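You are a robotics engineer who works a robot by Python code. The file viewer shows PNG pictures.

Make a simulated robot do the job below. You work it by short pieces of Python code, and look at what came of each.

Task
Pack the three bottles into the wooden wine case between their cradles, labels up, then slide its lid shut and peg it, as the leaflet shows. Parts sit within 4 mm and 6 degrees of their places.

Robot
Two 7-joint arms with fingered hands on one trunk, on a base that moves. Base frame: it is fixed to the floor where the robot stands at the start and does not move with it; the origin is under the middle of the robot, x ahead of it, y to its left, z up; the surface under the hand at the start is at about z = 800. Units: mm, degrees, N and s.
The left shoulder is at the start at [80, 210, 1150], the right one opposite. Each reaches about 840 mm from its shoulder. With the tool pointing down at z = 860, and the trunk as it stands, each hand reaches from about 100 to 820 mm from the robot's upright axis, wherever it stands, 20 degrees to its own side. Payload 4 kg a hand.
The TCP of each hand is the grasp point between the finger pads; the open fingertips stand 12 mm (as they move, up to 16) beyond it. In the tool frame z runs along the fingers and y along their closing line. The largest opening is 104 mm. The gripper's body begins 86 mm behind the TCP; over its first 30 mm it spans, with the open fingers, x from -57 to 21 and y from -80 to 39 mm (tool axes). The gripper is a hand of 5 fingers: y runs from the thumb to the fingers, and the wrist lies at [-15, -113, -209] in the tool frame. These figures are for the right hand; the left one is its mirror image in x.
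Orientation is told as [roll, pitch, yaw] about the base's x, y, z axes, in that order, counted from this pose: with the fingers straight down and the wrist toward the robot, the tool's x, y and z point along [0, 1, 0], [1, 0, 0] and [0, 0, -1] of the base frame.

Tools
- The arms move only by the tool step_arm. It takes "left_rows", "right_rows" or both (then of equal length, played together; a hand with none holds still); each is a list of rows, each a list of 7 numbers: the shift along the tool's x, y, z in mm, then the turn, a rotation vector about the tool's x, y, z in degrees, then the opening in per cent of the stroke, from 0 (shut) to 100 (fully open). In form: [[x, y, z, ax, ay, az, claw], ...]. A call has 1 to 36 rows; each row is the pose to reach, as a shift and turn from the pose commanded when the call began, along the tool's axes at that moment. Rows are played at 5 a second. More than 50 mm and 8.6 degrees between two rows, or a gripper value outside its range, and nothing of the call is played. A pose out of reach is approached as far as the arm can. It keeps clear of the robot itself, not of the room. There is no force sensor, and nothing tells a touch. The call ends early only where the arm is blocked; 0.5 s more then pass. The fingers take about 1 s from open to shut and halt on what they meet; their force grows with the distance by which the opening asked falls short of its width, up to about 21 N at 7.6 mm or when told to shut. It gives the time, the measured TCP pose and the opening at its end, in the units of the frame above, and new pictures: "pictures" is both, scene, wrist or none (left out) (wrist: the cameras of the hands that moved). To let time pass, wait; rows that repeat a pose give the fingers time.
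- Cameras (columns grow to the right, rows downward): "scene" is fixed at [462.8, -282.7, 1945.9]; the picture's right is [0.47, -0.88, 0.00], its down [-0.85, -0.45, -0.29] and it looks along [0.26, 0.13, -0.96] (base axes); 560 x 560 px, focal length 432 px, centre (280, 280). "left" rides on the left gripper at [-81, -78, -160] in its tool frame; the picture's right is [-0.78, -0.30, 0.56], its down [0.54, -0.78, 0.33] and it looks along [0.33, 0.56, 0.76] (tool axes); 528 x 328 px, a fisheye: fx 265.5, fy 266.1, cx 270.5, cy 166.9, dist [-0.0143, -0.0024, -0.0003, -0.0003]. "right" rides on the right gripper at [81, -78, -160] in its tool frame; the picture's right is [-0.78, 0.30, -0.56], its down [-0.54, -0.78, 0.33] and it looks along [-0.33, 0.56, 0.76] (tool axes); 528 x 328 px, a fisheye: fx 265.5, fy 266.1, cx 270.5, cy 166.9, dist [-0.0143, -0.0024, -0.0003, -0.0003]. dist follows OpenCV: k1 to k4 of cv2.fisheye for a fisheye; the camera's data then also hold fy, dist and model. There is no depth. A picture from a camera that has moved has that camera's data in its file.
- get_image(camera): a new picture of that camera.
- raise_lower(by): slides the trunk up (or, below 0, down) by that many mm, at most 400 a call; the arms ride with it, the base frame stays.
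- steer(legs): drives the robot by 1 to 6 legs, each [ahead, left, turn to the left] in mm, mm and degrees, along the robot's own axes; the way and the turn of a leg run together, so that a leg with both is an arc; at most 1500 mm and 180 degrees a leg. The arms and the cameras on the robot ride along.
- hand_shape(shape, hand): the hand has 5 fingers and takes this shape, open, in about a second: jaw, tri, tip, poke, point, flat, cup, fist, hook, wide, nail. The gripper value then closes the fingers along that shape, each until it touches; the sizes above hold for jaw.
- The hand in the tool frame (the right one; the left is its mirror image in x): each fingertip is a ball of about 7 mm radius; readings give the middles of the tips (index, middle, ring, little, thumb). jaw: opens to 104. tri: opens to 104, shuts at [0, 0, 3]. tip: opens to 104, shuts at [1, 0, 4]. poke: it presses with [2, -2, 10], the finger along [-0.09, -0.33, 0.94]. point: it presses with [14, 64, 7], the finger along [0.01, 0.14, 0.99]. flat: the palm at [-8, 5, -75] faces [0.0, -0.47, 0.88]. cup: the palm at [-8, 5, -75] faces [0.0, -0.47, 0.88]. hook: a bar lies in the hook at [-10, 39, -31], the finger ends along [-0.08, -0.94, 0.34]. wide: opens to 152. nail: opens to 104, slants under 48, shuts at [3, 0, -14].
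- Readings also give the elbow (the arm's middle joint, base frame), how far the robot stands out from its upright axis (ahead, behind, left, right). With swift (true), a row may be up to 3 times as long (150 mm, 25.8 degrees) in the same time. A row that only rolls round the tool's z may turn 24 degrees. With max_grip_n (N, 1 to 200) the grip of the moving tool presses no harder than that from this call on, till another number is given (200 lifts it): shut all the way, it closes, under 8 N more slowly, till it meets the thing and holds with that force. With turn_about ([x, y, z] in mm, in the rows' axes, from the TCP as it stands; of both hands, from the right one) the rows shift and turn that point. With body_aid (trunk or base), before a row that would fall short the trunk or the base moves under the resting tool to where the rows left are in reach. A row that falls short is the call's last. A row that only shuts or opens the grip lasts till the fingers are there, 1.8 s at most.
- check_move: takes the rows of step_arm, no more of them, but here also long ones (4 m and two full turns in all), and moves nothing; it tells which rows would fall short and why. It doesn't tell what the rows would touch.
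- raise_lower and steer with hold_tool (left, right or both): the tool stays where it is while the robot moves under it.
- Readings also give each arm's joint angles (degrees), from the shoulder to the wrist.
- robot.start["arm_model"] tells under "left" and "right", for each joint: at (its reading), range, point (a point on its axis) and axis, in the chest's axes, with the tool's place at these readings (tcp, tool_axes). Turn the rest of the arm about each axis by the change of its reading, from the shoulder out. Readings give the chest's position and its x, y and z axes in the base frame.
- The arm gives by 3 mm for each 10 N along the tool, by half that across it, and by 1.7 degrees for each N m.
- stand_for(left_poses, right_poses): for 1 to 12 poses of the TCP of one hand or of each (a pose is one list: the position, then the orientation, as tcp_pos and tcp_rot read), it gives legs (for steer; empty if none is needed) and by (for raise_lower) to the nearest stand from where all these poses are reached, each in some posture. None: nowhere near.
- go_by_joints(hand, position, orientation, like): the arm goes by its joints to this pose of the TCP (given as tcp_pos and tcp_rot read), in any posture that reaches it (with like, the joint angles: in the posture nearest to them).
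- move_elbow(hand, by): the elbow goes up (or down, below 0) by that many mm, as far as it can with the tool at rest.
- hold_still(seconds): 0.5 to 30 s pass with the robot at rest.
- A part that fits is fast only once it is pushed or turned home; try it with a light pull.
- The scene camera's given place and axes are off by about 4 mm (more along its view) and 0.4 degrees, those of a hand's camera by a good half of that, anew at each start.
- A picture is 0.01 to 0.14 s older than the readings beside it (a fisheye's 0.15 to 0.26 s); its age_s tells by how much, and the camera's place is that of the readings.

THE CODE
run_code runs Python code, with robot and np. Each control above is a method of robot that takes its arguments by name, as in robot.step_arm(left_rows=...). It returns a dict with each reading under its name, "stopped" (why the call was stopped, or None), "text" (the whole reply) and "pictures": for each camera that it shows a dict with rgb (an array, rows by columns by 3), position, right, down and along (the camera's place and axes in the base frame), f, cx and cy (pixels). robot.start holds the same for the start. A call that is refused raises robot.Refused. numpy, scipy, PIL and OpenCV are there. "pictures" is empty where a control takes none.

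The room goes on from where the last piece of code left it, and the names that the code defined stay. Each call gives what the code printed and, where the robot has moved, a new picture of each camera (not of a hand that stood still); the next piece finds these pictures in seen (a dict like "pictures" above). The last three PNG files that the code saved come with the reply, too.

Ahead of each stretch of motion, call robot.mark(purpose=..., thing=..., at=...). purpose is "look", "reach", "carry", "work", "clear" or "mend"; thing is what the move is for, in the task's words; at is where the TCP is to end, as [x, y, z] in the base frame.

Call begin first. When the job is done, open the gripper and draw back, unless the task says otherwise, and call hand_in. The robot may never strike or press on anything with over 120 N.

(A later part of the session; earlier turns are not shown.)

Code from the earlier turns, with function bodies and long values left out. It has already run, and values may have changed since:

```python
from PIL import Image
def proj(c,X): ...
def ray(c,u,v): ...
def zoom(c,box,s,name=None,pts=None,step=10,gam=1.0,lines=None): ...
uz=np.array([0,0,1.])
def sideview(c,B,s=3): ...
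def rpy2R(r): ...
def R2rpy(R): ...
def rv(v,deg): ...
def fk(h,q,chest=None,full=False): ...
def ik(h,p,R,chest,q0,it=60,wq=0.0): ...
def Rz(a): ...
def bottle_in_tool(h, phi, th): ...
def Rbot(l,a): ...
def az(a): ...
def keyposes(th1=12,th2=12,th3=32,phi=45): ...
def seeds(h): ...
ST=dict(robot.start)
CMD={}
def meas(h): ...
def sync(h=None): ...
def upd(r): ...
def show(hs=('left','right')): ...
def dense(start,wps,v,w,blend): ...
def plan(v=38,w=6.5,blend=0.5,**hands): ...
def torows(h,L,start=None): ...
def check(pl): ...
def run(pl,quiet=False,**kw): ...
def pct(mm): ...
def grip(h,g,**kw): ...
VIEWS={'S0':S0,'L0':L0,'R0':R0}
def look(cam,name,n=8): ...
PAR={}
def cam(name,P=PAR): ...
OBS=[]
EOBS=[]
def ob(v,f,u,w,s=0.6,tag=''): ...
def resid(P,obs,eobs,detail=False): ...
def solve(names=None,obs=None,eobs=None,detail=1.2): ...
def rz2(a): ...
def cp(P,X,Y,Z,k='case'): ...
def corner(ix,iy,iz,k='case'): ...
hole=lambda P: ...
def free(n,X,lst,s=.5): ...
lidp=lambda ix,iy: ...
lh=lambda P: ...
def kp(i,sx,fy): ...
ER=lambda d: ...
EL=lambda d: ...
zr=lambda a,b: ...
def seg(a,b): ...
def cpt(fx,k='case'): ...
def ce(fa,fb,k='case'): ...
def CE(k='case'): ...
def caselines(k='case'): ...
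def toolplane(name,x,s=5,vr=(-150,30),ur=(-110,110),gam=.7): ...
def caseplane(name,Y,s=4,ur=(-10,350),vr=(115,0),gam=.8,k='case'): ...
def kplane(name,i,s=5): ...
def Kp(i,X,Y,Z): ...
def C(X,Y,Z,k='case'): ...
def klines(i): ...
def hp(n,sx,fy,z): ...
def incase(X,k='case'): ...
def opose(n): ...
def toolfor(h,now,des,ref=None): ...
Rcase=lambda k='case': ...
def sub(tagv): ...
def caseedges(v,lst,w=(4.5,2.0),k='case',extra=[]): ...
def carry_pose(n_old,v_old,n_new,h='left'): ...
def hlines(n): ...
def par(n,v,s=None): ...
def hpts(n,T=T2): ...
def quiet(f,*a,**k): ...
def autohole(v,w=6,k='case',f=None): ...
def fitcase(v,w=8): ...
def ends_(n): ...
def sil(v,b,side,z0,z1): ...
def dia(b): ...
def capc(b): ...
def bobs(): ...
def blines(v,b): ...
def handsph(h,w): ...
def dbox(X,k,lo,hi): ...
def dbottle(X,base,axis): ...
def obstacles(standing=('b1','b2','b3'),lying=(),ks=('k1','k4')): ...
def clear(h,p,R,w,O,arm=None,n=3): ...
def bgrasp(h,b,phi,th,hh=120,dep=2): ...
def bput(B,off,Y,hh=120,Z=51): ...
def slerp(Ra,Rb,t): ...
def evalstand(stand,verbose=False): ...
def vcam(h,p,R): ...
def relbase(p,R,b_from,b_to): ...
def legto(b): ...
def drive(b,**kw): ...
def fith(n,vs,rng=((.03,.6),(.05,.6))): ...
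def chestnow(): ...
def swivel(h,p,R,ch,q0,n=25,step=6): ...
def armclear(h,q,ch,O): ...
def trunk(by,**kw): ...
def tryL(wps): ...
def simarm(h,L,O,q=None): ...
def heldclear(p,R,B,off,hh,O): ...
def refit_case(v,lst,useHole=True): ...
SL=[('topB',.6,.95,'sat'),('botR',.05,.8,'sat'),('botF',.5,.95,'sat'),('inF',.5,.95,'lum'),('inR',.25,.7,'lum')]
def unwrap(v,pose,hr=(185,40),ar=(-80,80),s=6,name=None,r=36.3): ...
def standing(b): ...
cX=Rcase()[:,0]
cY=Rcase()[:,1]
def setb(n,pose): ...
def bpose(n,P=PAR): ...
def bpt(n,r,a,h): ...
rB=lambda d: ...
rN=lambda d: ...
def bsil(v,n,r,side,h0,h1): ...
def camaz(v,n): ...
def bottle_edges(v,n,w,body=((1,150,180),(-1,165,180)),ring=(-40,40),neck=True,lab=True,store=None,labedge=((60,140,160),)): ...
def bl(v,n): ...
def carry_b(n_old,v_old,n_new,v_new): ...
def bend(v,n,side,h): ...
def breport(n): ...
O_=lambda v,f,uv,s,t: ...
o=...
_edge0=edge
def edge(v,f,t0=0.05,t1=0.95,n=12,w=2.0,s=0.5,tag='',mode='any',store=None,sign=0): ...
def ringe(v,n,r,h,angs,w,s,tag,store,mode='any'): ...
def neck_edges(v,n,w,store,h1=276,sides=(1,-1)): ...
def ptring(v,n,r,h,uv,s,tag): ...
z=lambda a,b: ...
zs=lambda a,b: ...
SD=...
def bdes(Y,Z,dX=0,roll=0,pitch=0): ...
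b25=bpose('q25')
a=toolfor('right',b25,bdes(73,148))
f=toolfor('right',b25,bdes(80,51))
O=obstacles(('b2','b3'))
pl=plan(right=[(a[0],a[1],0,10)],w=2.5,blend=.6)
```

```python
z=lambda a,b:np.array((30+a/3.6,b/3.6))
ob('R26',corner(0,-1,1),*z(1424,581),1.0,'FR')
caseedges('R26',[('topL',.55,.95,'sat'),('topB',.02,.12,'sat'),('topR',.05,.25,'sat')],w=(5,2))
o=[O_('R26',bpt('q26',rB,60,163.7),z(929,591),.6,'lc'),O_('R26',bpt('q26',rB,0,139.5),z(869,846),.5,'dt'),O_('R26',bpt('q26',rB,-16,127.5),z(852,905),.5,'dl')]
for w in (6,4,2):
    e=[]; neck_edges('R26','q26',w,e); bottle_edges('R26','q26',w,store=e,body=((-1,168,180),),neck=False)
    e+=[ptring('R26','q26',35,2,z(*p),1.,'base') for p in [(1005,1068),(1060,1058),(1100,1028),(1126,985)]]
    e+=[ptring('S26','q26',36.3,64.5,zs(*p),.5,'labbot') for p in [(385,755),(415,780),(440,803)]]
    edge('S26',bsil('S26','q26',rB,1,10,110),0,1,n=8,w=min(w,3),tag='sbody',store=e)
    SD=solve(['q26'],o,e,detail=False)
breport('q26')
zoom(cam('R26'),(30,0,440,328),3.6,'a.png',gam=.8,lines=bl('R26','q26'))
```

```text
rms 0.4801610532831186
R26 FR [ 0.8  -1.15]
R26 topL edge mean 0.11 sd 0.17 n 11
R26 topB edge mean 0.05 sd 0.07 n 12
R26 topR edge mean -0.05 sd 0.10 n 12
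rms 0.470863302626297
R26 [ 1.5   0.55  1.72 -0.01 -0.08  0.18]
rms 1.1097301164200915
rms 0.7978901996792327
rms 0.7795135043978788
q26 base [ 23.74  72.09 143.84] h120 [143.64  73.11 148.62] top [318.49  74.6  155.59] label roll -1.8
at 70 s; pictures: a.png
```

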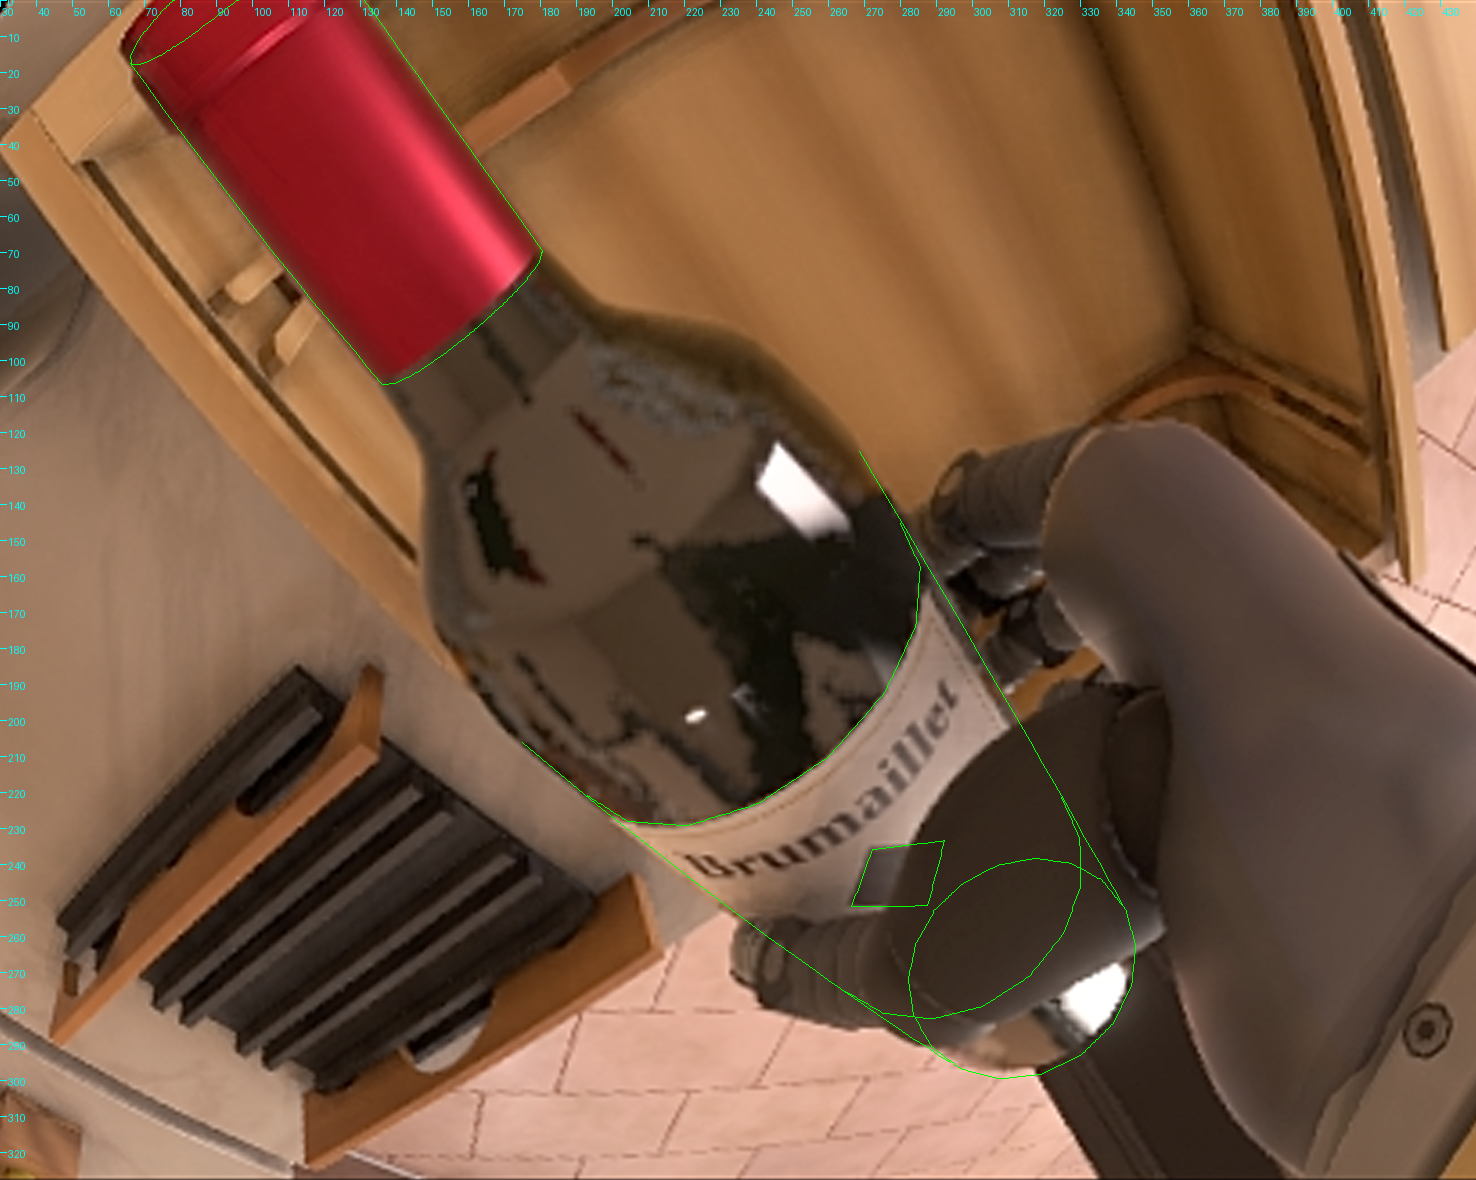

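```python
b26=bpose('q26')
W=[toolfor('right',b26,bdes(Y,Z,pitch=pt))+(0,v) for Y,Z,pt,v in [(73.5,125,0.3,16),(74.5,78,0.6,16),(77.5,63,.6,8),(79.5,54,.6,5)]]
pl=plan(right=W,w=2.5,blend=.4); check(pl); run(pl); print(ST['right_fingertips'])
R27=look('right','R27'); S27=look('scene','S27')
carry_b('q26','R26','q27','R27')
zoom(cam('R27'),(30,0,440,328),3.6,'a.png',gam=.7)
zoom(cam('S27'),(180,170,340,340),7,'b.png',gam=.7)
```

```text
10 rows: every row is in reach
right fingertips at the last pose, as now bent (base frame): [[734.0, -76.0, 825.0], [719.0, -81.0, 829.0], [705.0, -84.0, 840.0], [696.0, -92.0, 855.0], [739.0, -22.0, 884.0]]
t 72.2 stopped None base [272.7, 7.0, -8.7] chest [275.6, 3.5, 1188.2]
right [735.  -48.5 858.9] [-29.1, 44.1, -100.4] w 62.3 | meas-cmd [-0.87  1.95 -0.97] [-0.07 -0.28 -0.03] 
   q [-48.1, 81.1, 100.2, 55.9, -87.7, -99.5, 63.8] elbow [537.1, -10.8, 1146.2]
[[5.2, 43.1, 4.2], [-9.8, 44.7, 3.9], [-27.4, 42.0, -0.1], [-41.2, 38.4, -11.5], [-0.4, -37.3, 2.8]]
at 72 s; pictures: scene, right, a.png, b.png
```

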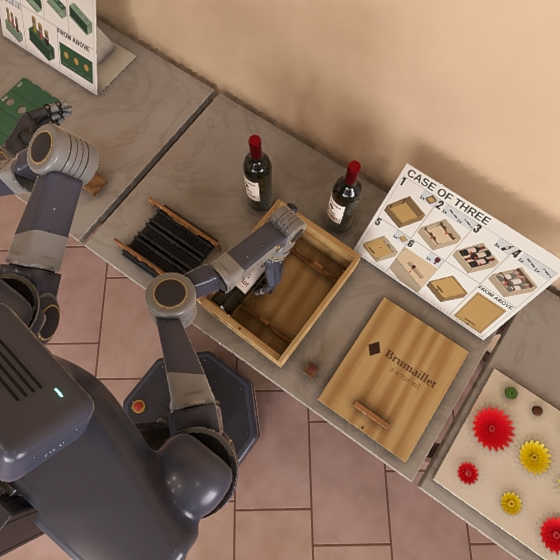

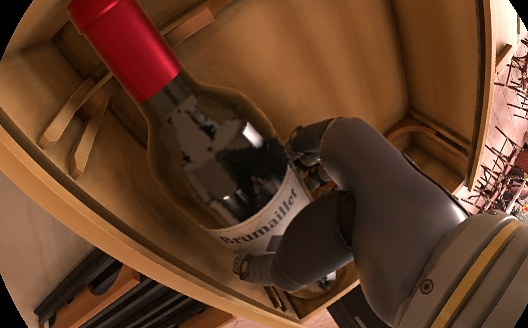

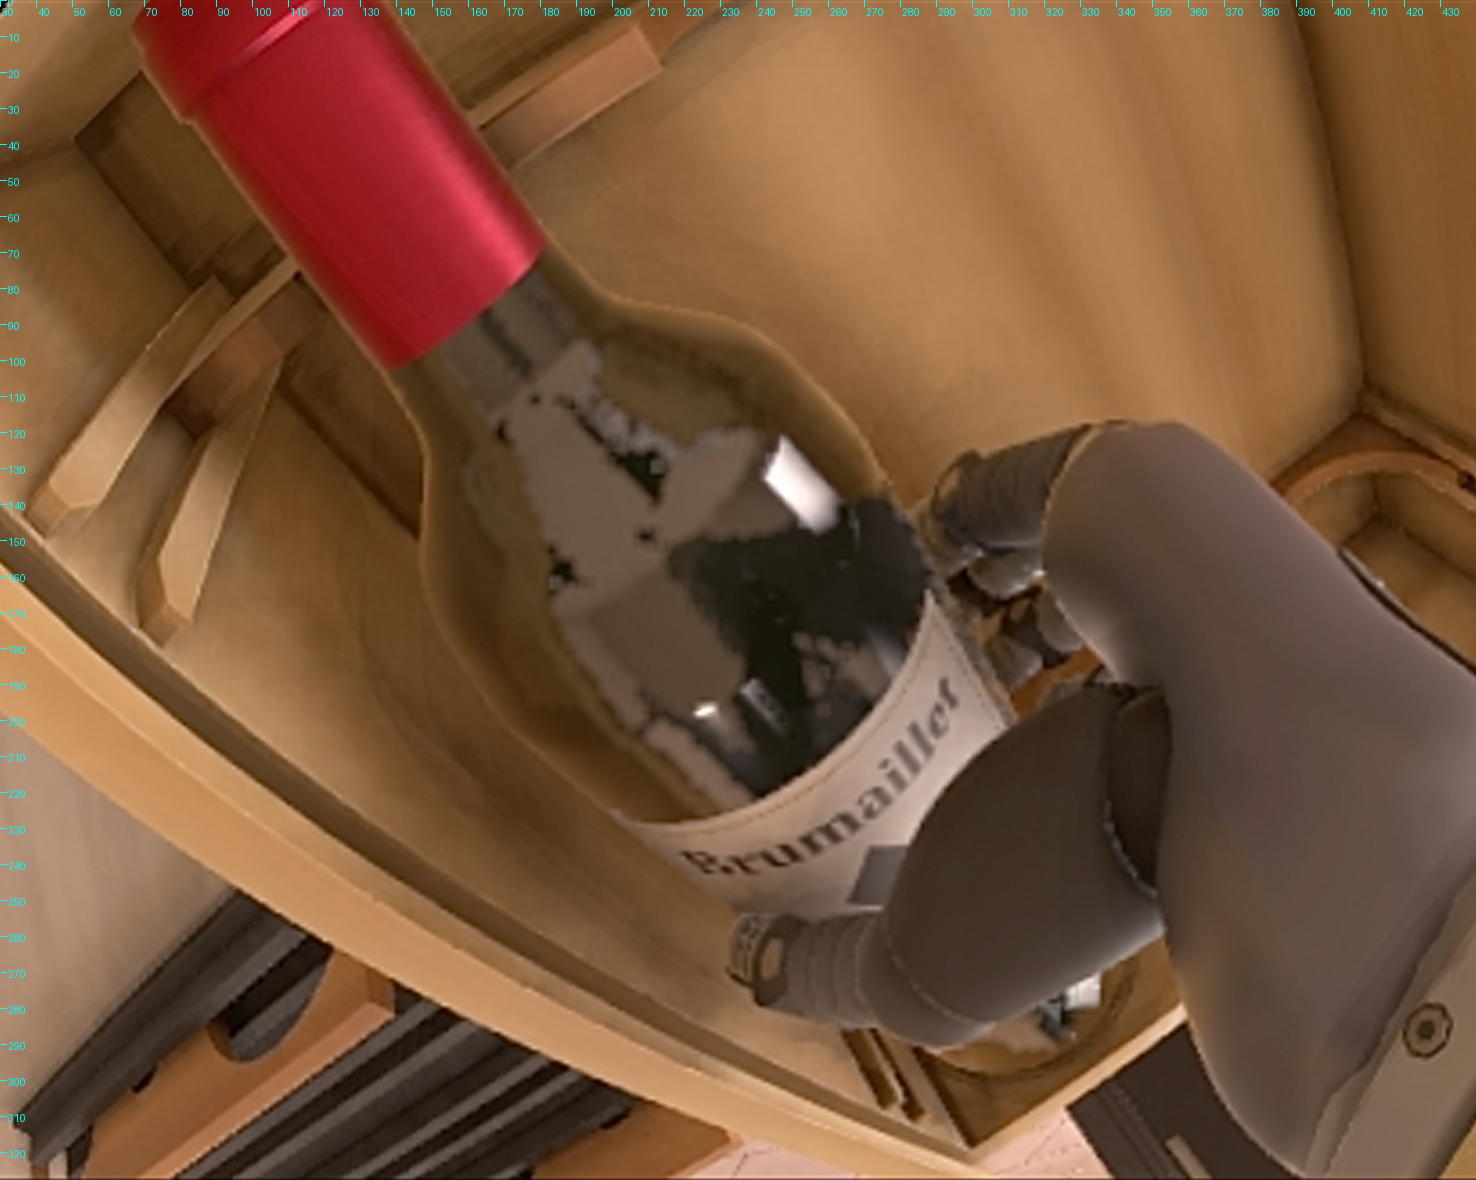

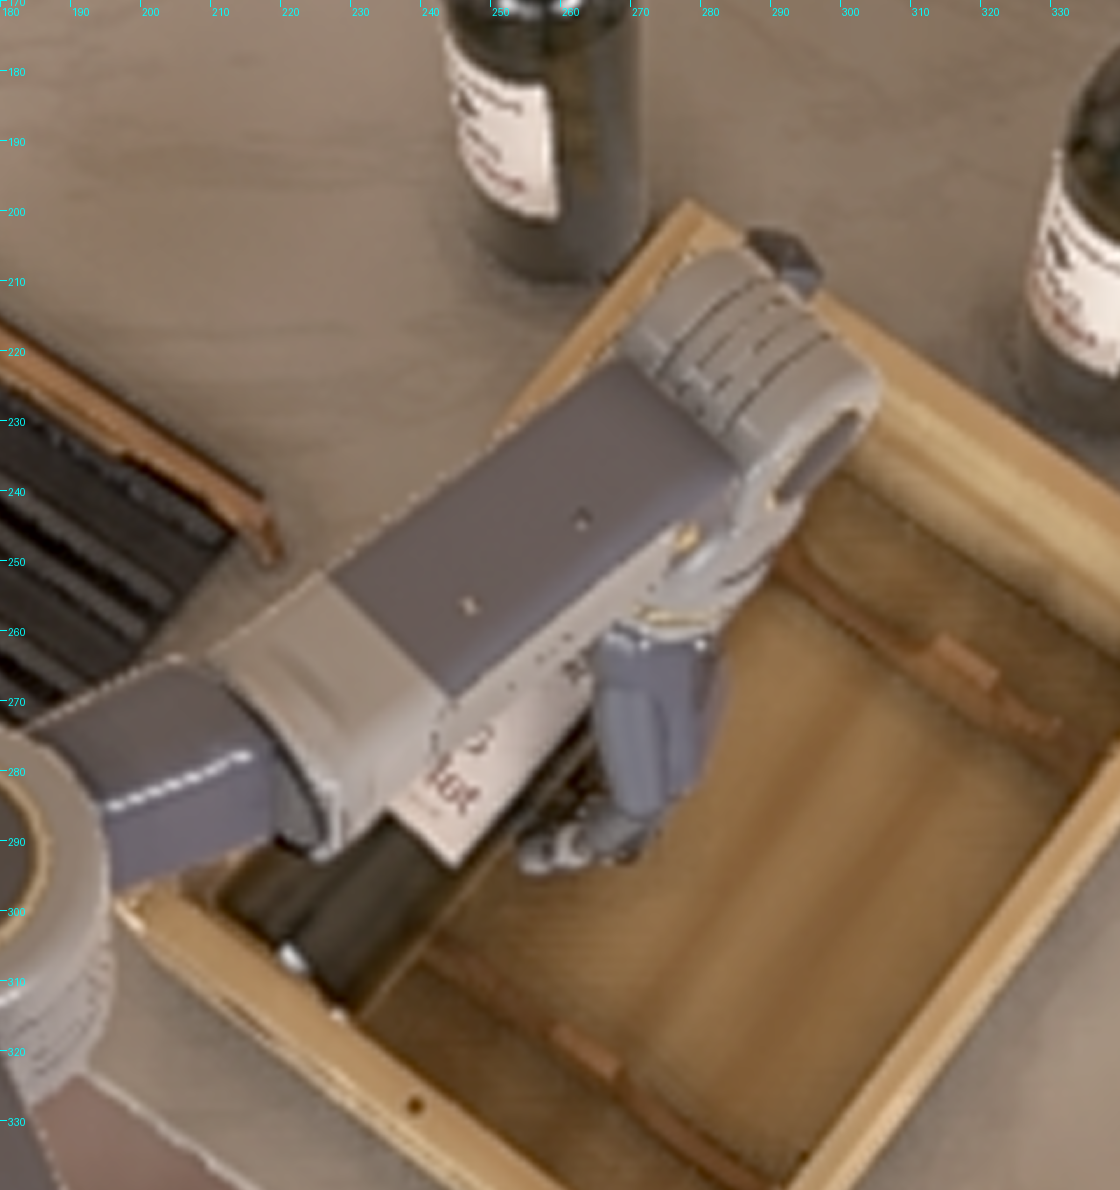

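```python
z=lambda a,b:np.array((30+a/3.6,b/3.6))
par('v_R27',np.zeros(6))
zoom(cam('R27'),(0,0,528,328),2.8,'a.png',gam=.7,lines=caselines())
ob('R27',corner(0,-1,1),469,190,2.0,'FR')
caseedges('R27',[('topL',.15,.75,'sat'),('topR',.08,.3,'sat')],w=(5,2))
o=[O_('R27',bpt('q27',rB,60,163.7),z(929,591),.6,'lc'),O_('R27',bpt('q27',rB,0,139.5),z(869,845),.5,'dt'),O_('R27',bpt('q27',rB,-16,127.5),z(849,903),.5,'dl'),O_('S27',bpt('q27',rB,60,64.5),zs(454,867),.5,'lbc')]
for w in (6,4,2):
    e=[]; neck_edges('R27','q27',w,e); bottle_edges('R27','q27',w,store=e,body=(),neck=False)
    e+=[ptring('R27','q27',35,2,z(*p),1.5,'base') for p in [(1005,1070),(1060,1058),(1100,1028)]]
    e+=[ptring('S27','q27',36.3,64.5,zs(*p),.5,'labbot') for p in [(392,814),(420,838)]]
    SD=solve(['q27'],o,e,detail=False)
breport('q27')
zoom(cam('R27'),(30,0,440,328),3.6,'b.png',gam=.8,lines=bl('R27','q27')+[(C(274.8+s*3.8,y0,52),C(274.8+s*3.8,y1,52)) for s in(1,-1) for y0,y1 in((122,95),(65,38))])
```

```text
rms 0.47532620992942637
R27 FR [ 4.76 -2.06]
R27 topL edge mean 0.02 sd 0.11 n 8
R27 topR edge mean 0.05 sd 0.09 n 12
rms 0.47334388441260505
R27 [ 0.33  0.07 -0.01  0.06 -0.02  0.1 ]
rms 0.5891766320726229
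rms 0.5761101988015103
rms 0.579488036968341
q27 base [23.4  80.08 54.91] h120 [143.39  79.44  53.31] top [318.37  78.5   50.98] label roll 2.2
at 72 s; pictures: a.png, b.png
```

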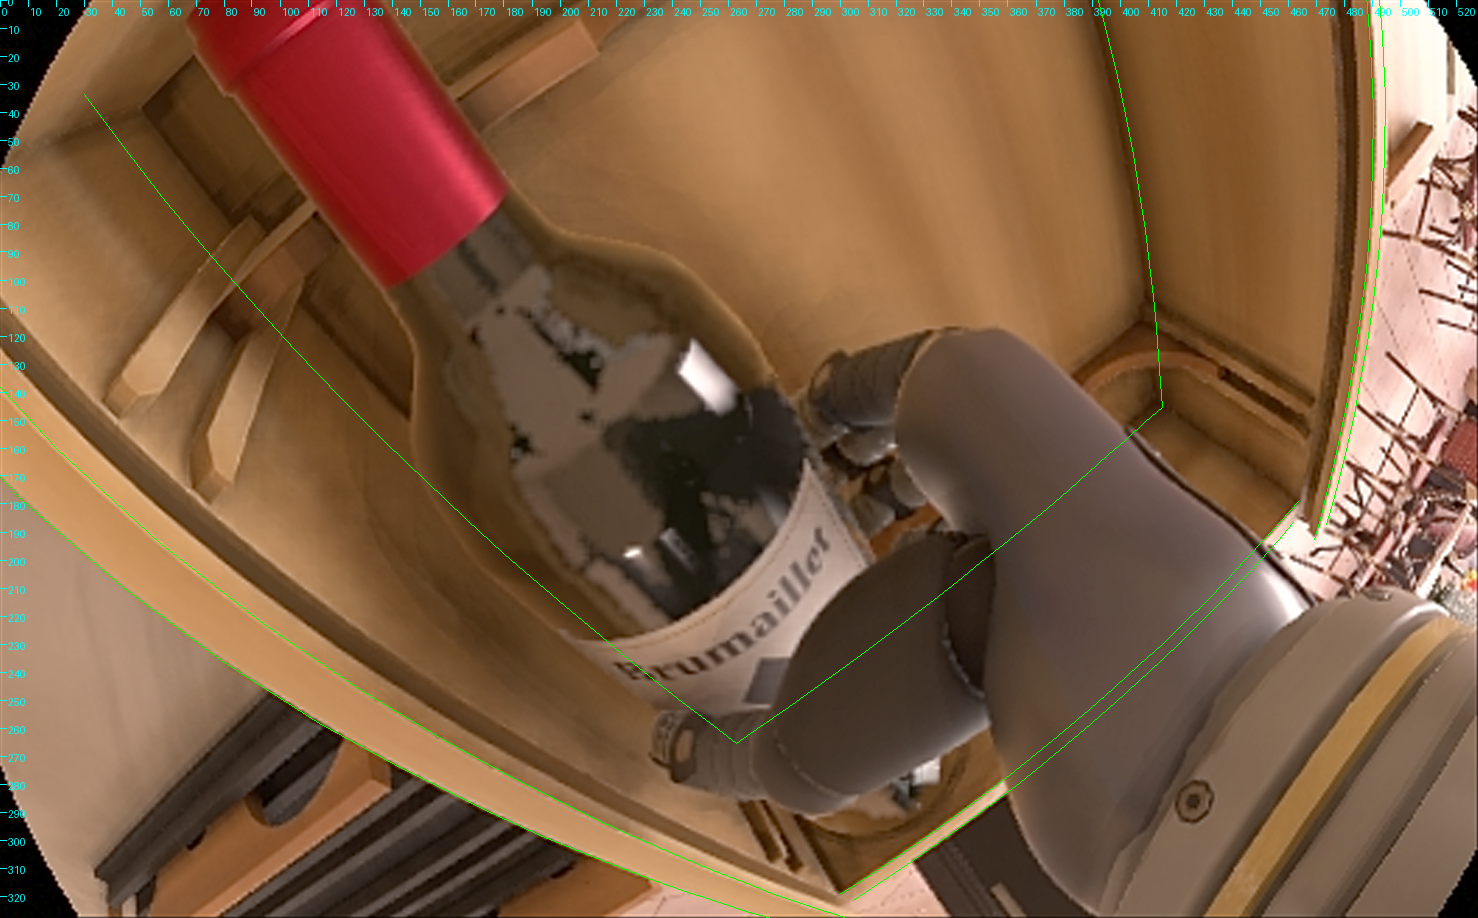

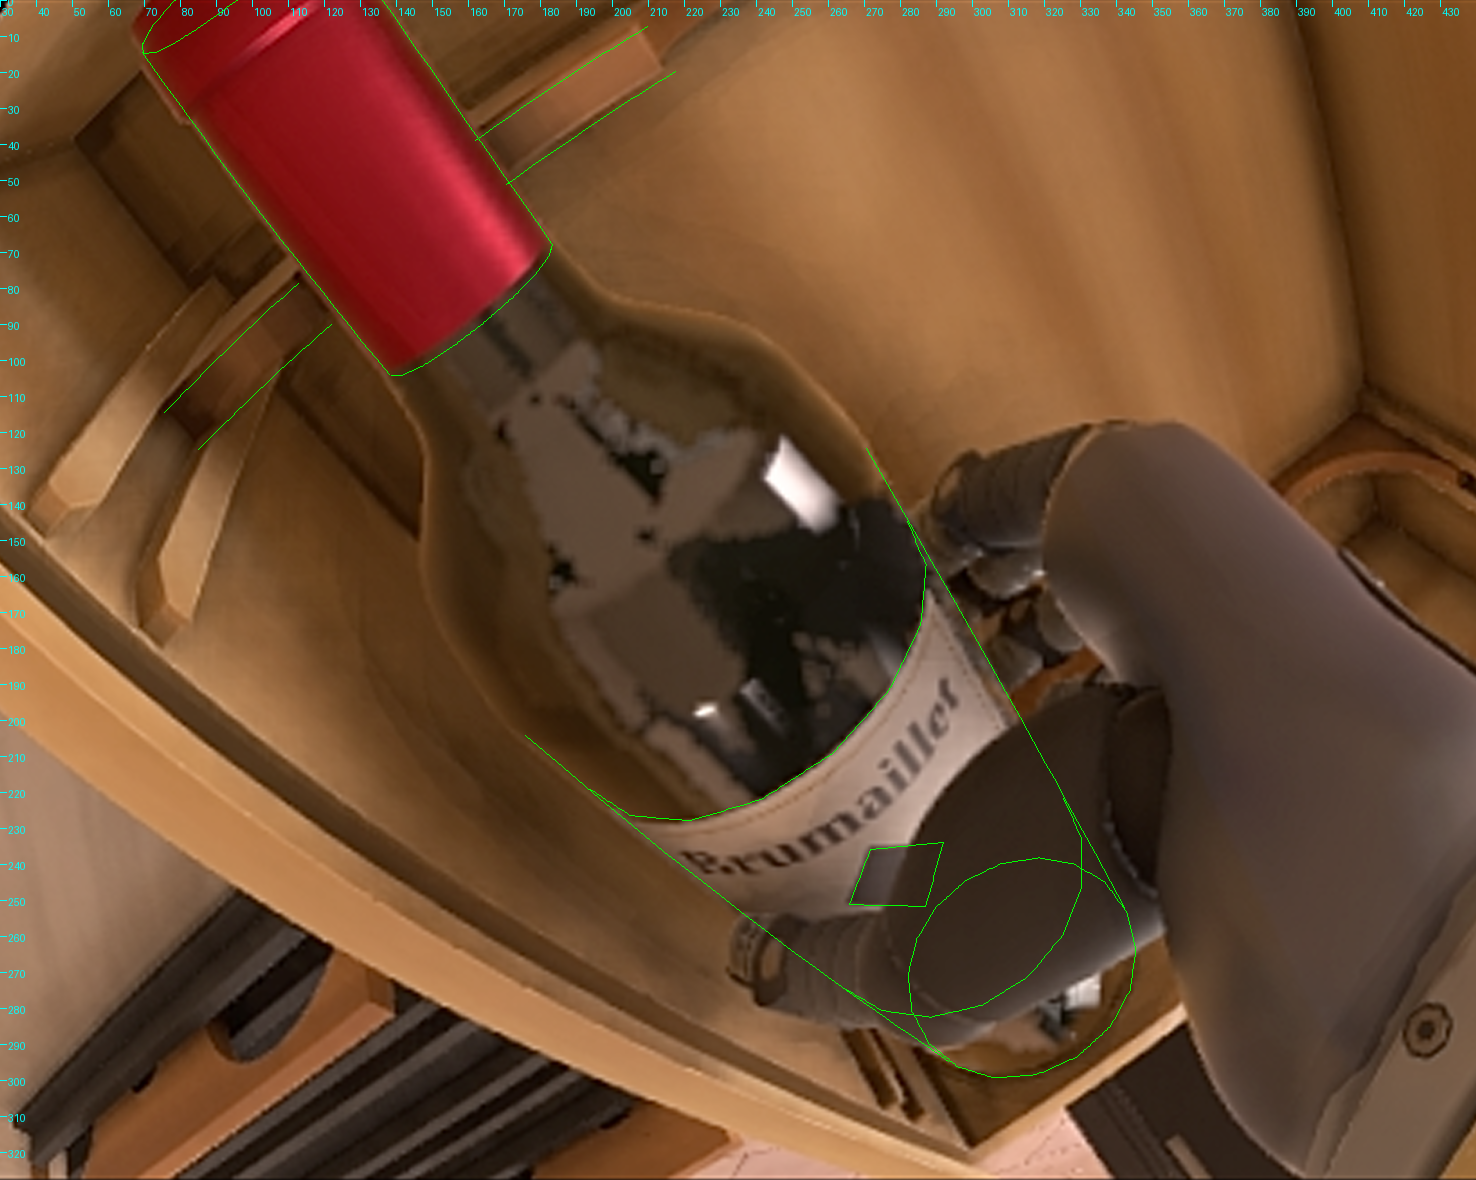

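```python
p,R,g=CMD['right']
run({'right':[(p+[0,0,-2],R,0),(p+[0,0,-3.5],R,0)]},quiet=True)
robot.mark(purpose='clear',thing='first bottle',at=[780.,-400.,1080.])
grip('right',pct(80)); print(ST['right_fingertips'])
R28=look('right','R28',4)
a=zoom(cam('R27'),(30,0,400,328),2,gam=.7); b=zoom(cam('R28'),(30,0,400,328),2,gam=.7)
Image.fromarray(np.hstack([a,b])).save('a.png')
```

```text
t 74.1 stopped None base [272.7, 6.9, -8.7] chest [275.5, 4.3, 1187.2]
right [733.  -51.2 857.4] [-29.3, 44.0, -100.5] w 79.1 | meas-cmd [-2.87 -0.75  1.03] [-0.14 -0.12  0.01] 
   q [-47.8, 80.7, 100.2, 55.4, -87.6, -99.4, 64.0] elbow [537.7, -10.9, 1145.3]
[[5.6, 47.3, 3.8], [-10.7, 48.0, 4.2], [-27.0, 48.1, -0.2], [-42.4, 48.1, -14.8], [0.4, -44.9, 3.3]]
at 75 s; pictures: scene, right, a.png
```

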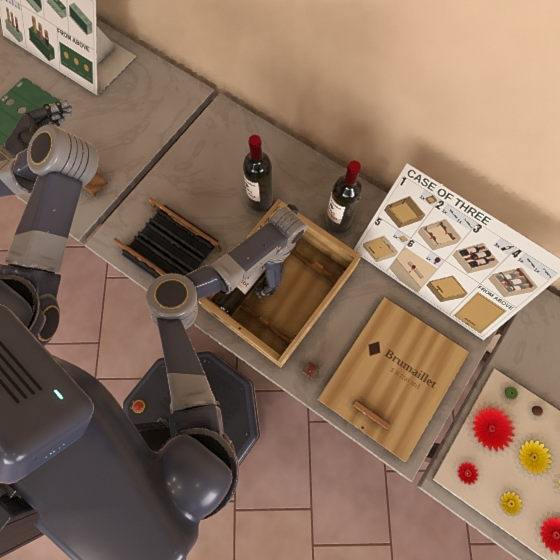

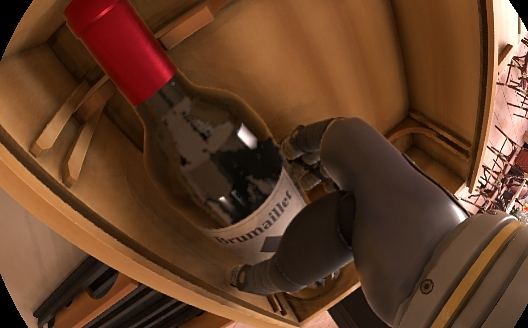

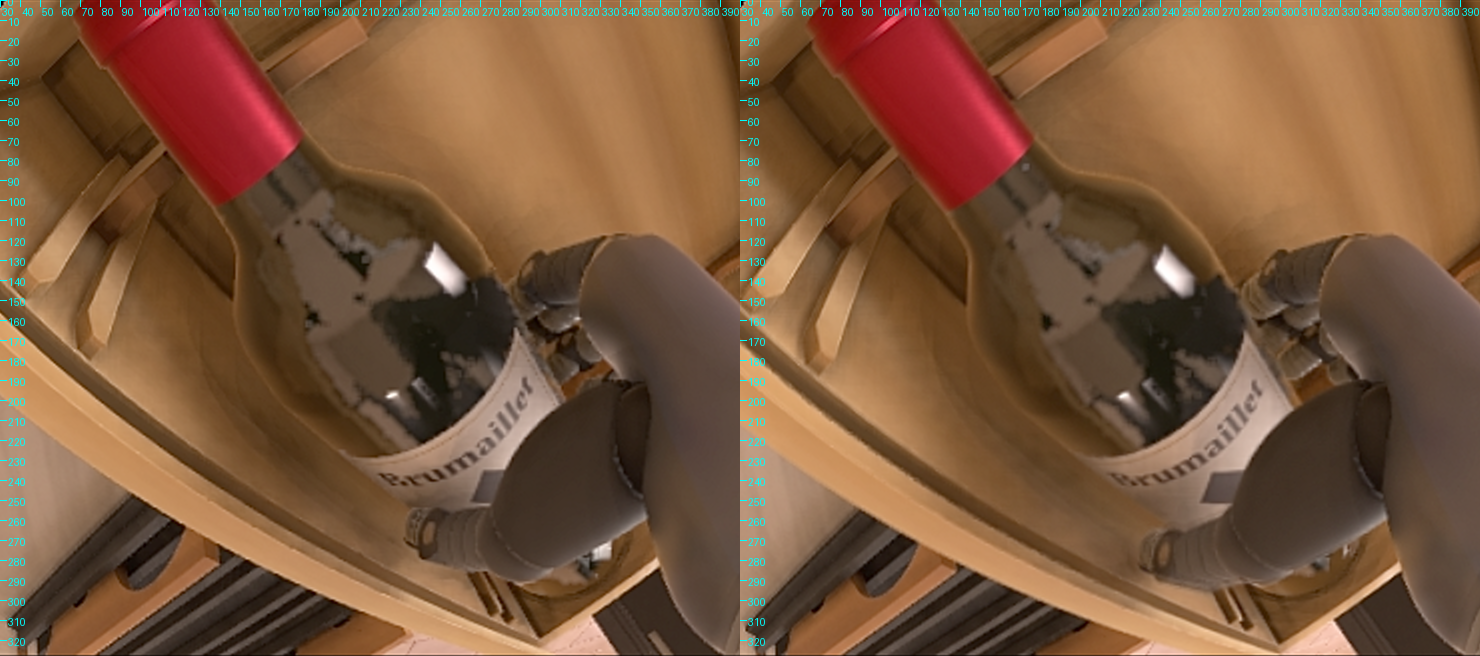

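```python
p,R,g=CMD['right']
dout=-cY*np.sin(np.radians(44))+uz*np.cos(np.radians(44))
Robs=rpy2R([16,0,22]); pobs=np.array([760,-450,1070.])
wps=[(p+dout*12,R,pct(83),8),(p+dout*55,R,pct(92),20),(p+dout*80+[0,0,60],R,pct(92)),(np.array([740,-280,1050.]),slerp(R,Robs,.5),pct(92)),(pobs,Robs,100)]
pl=plan(right=wps,blend=.5); check(pl)
O=obstacles(('b2','b3'),lying=(80,))
q=simarm('right',pl['right'],O)
```

```text
26 rows: every row is in reach
right fingertips at the last pose, as now bent (base frame): [[798.0, -426.0, 1067.0], [805.0, -441.0, 1062.0], [812.0, -456.0, 1062.0], [819.0, -475.0, 1072.0], [715.0, -468.0, 1065.0]]
0 [-46.  84. 107.  54. -95. -96.  65.] e0 elb [ 546.  -17. 1163.] (129, 'b3') (2.5, 'lying80', 0)
3 [ -44.   91.  113.   59. -105.  -94.   61.] e0 elb [ 554.  -25. 1202.] (133, 'b3') (18.2, 'lying80', 0)
6 [ -42.  105.  115.   64. -117.  -98.   56.] e0 elb [ 550.  -39. 1271.] (154, 'b3') (75.9, 'lying80', 0)
9 [ -42.  106.  105.   71. -114.  -94.   31.] e0 elb [ 547.  -38. 1276.] (195, 'b3') (61.5, 'wallR', 11)
12 [ -40.  105.   95.   77. -105.  -92.    4.] e0 elb [ 556.  -47. 1269.] (245, 'b3') (70.4, 'wallR', 5)
15 [-33. 106.  90.  80. -96. -93. -22.] e0 elb [ 574.  -76. 1270.] (296, 'wallR') (103.3, 'wallR', 0)
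18 [-23. 107.  91.  78. -86. -94. -46.] e0 elb [ 594. -125. 1274.] (291, 'wallR') (132.0, 'wallR', 0)
21 [ -9. 109.  97.  71. -80. -97. -68.] e0 elb [ 603. -192. 1286.] (291, 'wallR') (167.1, 'wallR', 0)
24 [   7.  110.  109.   59.  -80. -100.  -83.] e0 elb [ 594. -269. 1299.] (296, 'wallR') (202.9, 'wallR', 0)
25 [   8.  111.  110.   58.  -81. -100.  -84.] e0 elb [ 593. -274. 1300.] (297, 'wallR') (205.3, 'wallR', 0)
at 75 s; pictures: scene
```

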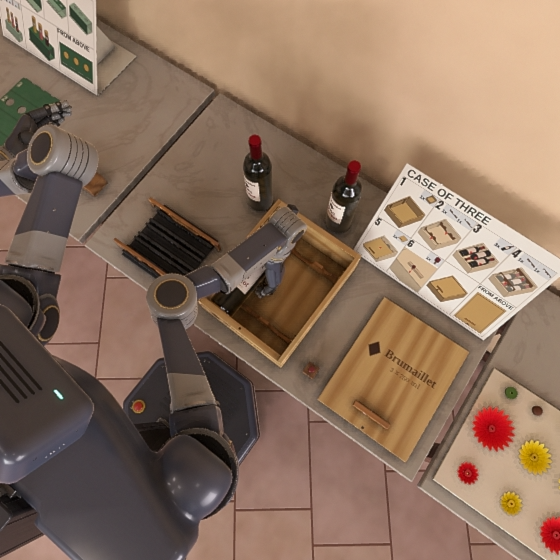

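```python
wps=[(p+dout*12,R,pct(83),8),(p+dout*55,R,pct(92),20),(p+dout*85+[-15,-25,85],slerp(R,Robs,.08),100)]
run(plan(right=wps,blend=.5))
ch=chestnow(); q0=np.array(ST['right_joint angles'])
q1,e,ea=ik('right',pobs,Robs,ch,np.array([39,70,-19,62,62,-100,-27.]),30); print(q1,e)
for t in np.linspace(0,1,8):
    pp,RR,P,A=fk('right',q0+(q1-q0)*t,ch,True); print(pp.round(),P[3].round(),clear('right',pp,RR,104,O,n=1))
S29=look('scene','S29'); R29=look('right','R29')
zoom(cam('R29'),(0,0,528,328),2.8,'a.png',gam=.8)
```

```text
t 77.5 stopped None base [272.7, 7.0, -8.7] chest [274.4, 4.9, 1192.8]
right [ 709.6 -133.1 1002.8] [-21.9, 45.2, -88.0] w 101.5 | meas-cmd [-1.76  0.62  0.29] [ 0.05 -0.07 -0.12] 
   q [-48.6, 98.6, 94.5, 74.5, -104.9, -105.4, 38.9] elbow [532.8, -8.2, 1240.0]
[ 60.8   85.15 -62.98  57.51 103.78 -86.73 -27.98] 2.3437142008433856e-13
[ 705. -132. 1005.] [ 533.   -7. 1239.] [(76.5, 'wallR', 11)]
[ 821. -238. 1100.] [ 583.  -72. 1222.] [(140.0, 'wallR', 10)]
[ 872. -330. 1221.] [ 613. -152. 1205.] [(212.8, 'b3', 0)]
[ 882. -371. 1310.] [ 618. -240. 1191.] [(280.0, 'b3', 20)]
[ 883. -378. 1325.] [ 597. -326. 1179.] [(299.4, 'b3', 20)]
[ 874. -388. 1265.] [ 551. -403. 1170.] [(255.3, 'b3', 0)]
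[ 834. -416. 1165.] [ 485. -462. 1163.] [(225.3, 'b3', 0)]
[ 760. -450. 1070.] [ 408. -499. 1160.] [(205.3, 'wallR', 0)]
at 77 s; pictures: scene, right, a.png
```

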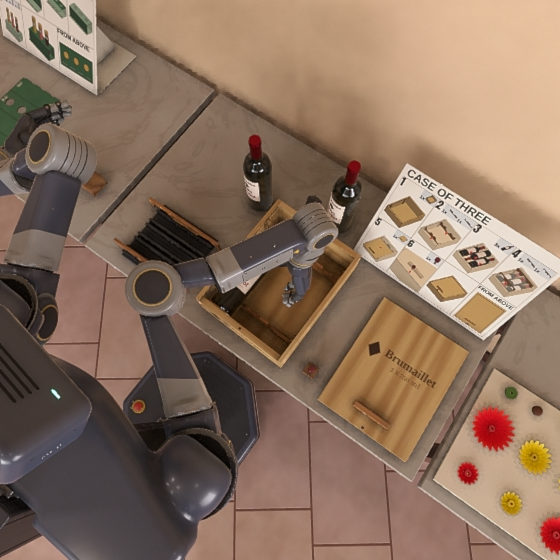

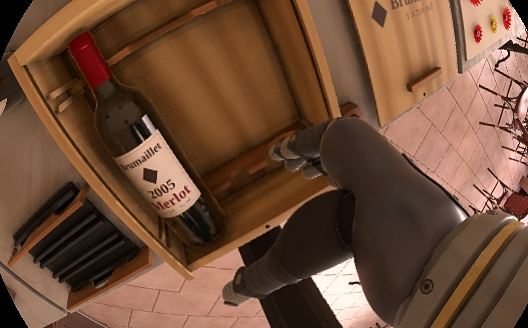

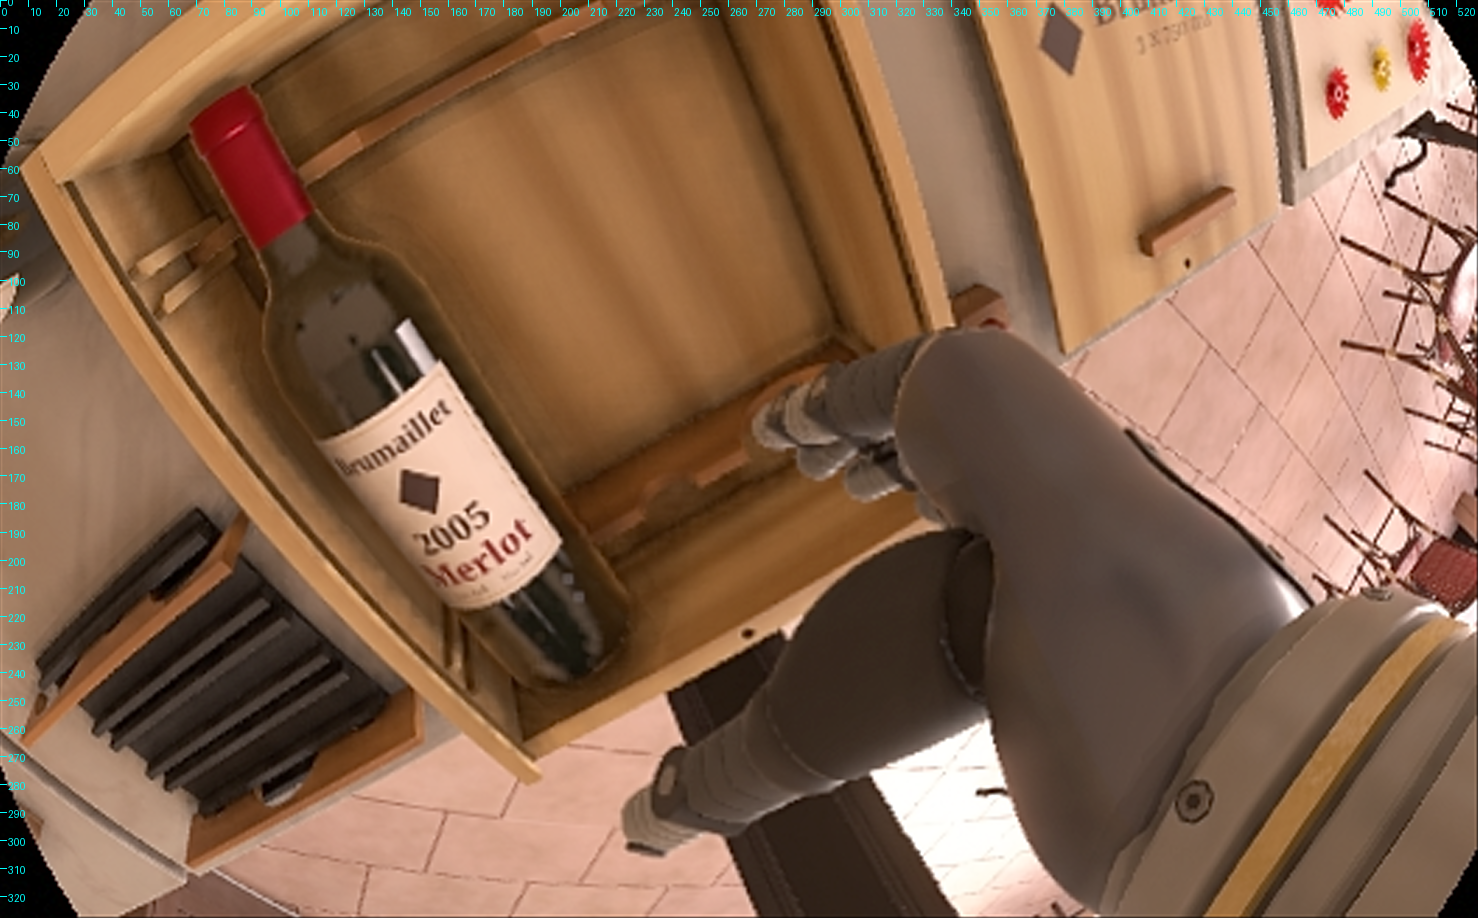

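```python
z=lambda a,b:np.array((a/2.8,b/2.8))
print(autohole('R29',4))
ob('R29',corner(1,1,1),*z(20,170),.8,'BL')
caseedges('R29',[('topL',.1,.95,'sat'),('topB',.02,.3,'sat'),('topR',.2,.55,'sat'),('topF',.1,.45,'sat')],w=(4,2))
setb('s1',bdes(80,51))
o=[O_('R29',bpt('s1',rB,60,163.7),z(441,362),.6,'lc'),O_('R29',bpt('s1',rB,0,127.5),z(420,491),.4,'d'),O_('R29',bpt('s1',rB,60,64.5),z(563,540),.6,'lbc')]
for w in (4,2):
    e=[]; neck_edges('R29','s1',w,e); bottle_edges('R29','s1',w,store=e,body=(),neck=False,labedge=((60,75,155),))
    ringe('R29','s1',rB,64.5,[0,20,40],w,.6,'labbot',e)
    SD=solve(['s1'],o,e,detail=False)
breport('s1'); print(SD['s1'])
zoom(cam('R29'),(0,0,300,290),3.6,'b.png',gam=.8,lines=bl('R29','s1'))
print(refit_case('S29',SL))
```

```text
[269.45 230.28]
rms 1.2688552856324915
R29 hole [-2.   -3.72]
R29 topL edge mean -0.05 sd 0.09 n 12
R29 topB edge mean -0.08 sd 0.07 n 11
R29 topR edge mean -0.00 sd 0.62 n 12
R29 topF edge mean -0.60 sd 0.15 n 12
rms 1.1601634061124506
R29 [ 0.41  0.55 -0.34  0.16 -0.02 -0.04]
rms 0.4434482605720116
rms 0.41916391166298933
s1 base [22.39 81.29 45.15] h120 [142.38  80.84  44.35] top [317.38  80.19  43.2 ] label roll 3.7
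[0.66 0.73 0.3  0.31 0.37 1.53]
S29 [ 0.15 -0.24  0.02] 0.20361982812802215
[ 578.5  -104.46   -9.26]
at 77 s; pictures: b.png
```

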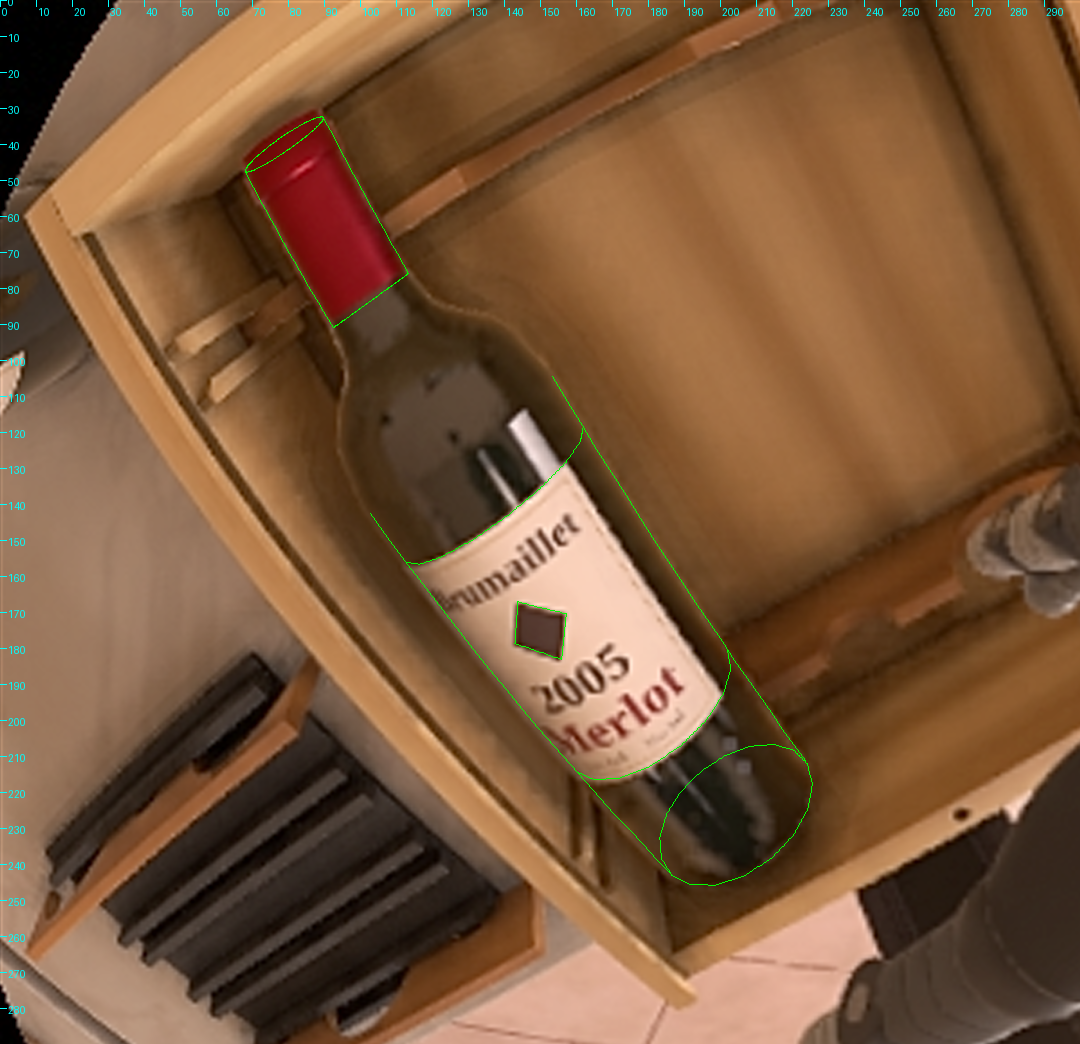

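```python
OBS[:]=[o for o in OBS if not(o[0]=='R29' and o[4]=='hole')]
pobs=np.array([720,-450,1080.]); Robs=rpy2R([18,0,25])
robot.mark(purpose='clear',thing='first bottle',at=list(map(float,pobs)))
try:
    r=upd(robot.go_by_joints(hand='right',position=list(map(float,pobs)),orientation=[18,0,25],like=[45,70,-25,65,70,-104,-27]))
    sync('right'); print(r['text'][:200]); show()
except robot.Refused as ex: print('refused',ex)
```

```text
time: 83.1
left_tcp_pos: [787.2, 438.8, 1099.6]
left_tcp_rot: [-79.8, 0.0, 42.7]
left_width: 99.0
left_shape: jaw
left_fingertips: [[-6.4, 60.0, 3.3], [10.3, 58.6, 4.2], [28.3, 60.5, 0.2], [43.3, 58.2
t 83.1 stopped None base [272.7, 7.0, -8.7] chest [273.9, 2.7, 1186.8]
left [ 787.2  438.8 1099.6] [-79.8, 0.0, 42.7] w 99.0 | meas-cmd [-2.8 -1.2 -0.4] [ 0.15  0.14 -0.  ] 
   q [26.0, 102.9, 116.0, 96.7, -32.1, -111.0, -39.0] elbow [663.6, 270.2, 1259.6]
right [ 718.9 -451.  1080.3] [17.9, 0.0, 24.8] w 101.5 | meas-cmd [0. 0. 0.] [0. 0. 0.] 
   q [60.7, 77.7, -44.8, 63.4, 91.9, -101.1, -25.9] elbow [412.8, -492.0, 1109.1]
at 83 s; pictures: scene, right
```

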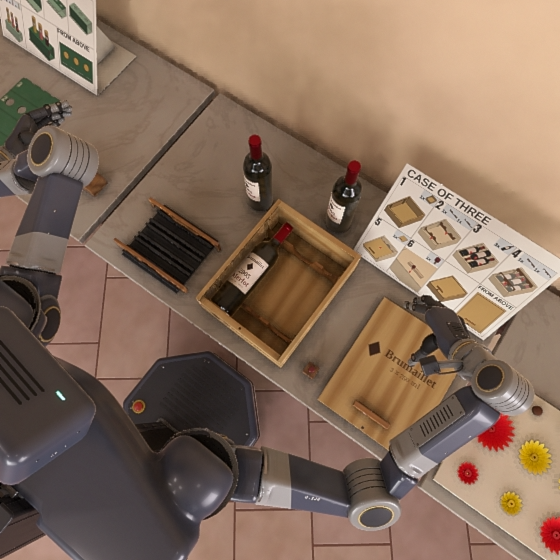

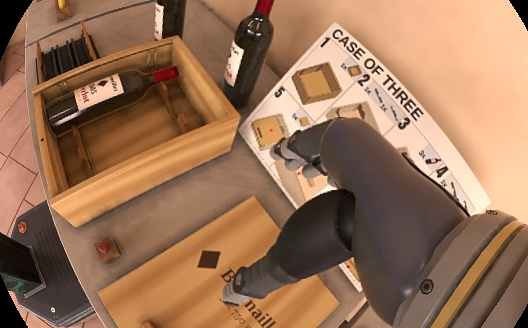

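```python
HH2=113
pb2,Rb2,B2,off2=bgrasp('left','b2',45,7,hh=HH2,dep=2)
O=obstacles(('b2','b3'),lying=(80,))
pre=pb2-Rb2[:,2]*70
p,R,g=CMD['left']
pl=plan(left=[(pre-Rb2[:,2]*90+[0,0,45],Rb2,100),(pre,Rb2,100,25)],blend=.7)
check(pl); q=simarm('left',pl['left']+[(pb2,Rb2,100)],O)
```

```text
15 rows: every row is in reach
left fingertips at the last pose, as now bent (base frame): [[993.0, 127.0, 930.0], [992.0, 128.0, 913.0], [991.0, 134.0, 896.0], [983.0, 153.0, 884.0], [879.0, 91.0, 924.0]]
0 [  28.  108.  123.   96.  -39. -107.  -44.] e0 elb [ 652.  280. 1288.] (278, 'table') (249.5, 'table', 15)
3 [  20.  103.  128.   96.  -35. -105.  -48.] e0 elb [ 667.  241. 1269.] (221, 'k1') (203.4, 'k4', 15)
6 [   5.   92.  126.   89.  -21. -104.  -44.] e0 elb [ 679.  166. 1207.] (149, 'k1') (132.7, 'k4', 31)
9 [ -9.  77. 118.  79.  -2. -97. -35.] e0 elb [ 657.   97. 1128.] (95, 'k4') (83.3, 'k4', 42)
12 [-19.  66. 112.  73.  14. -87. -31.] e0 elb [ 618.   56. 1072.] (47, 'k4') (43.4, 'k4', 43)
15 [-28.  63. 109.  66.  22. -73. -30.] e0 elb [ 586.   24. 1054.] (26, 'k4') (15.0, 'b2', 20)
at 83 s; pictures: scene
```

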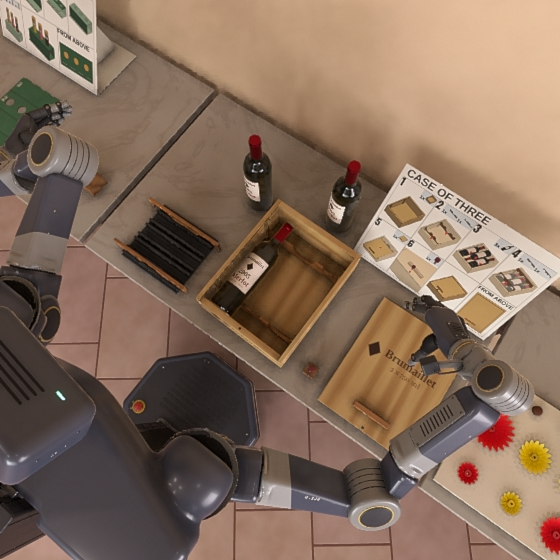

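```python
TH2=9
pb2,Rb2,B2,off2=bgrasp('left','b2',45,TH2,hh=HH2,dep=2)
pre=pb2-Rb2[:,2]*65
robot.mark(purpose='reach',thing='second bottle',at=list(map(float,pb2)))
pl=plan(left=[(pre-Rb2[:,2]*90+[0,0,45],Rb2,100),(pre,Rb2,100,25)],blend=.7)
run(pl)
L30=look('left','L30'); R30=look('right','R30'); S30=look('scene','S30')
setb('q30',standing('b2'))
zoom(cam('L30'),(120,0,528,328),3.6,'a.png',gam=.8,lines=bl('L30','q30'))
zoom(cam('R30'),(0,0,280,200),5,'b.png',gam=.8)
```

```text
t 87.1 stopped None base [272.7, 7.0, -8.7] chest [275.3, 2.4, 1190.1]
left [936.1 108.2 925.3] [-80.9, -0.1, 18.5] w 99.0 | meas-cmd [-2.04  1.11 -0.3 ] [ 0.13 -0.06  0.25] 
   q [-15.8, 75.9, 125.9, 73.5, -0.3, -85.6, -43.2] elbow [641.9, 61.8, 1131.3]
at 87 s; pictures: scene, left, a.png, b.png
```

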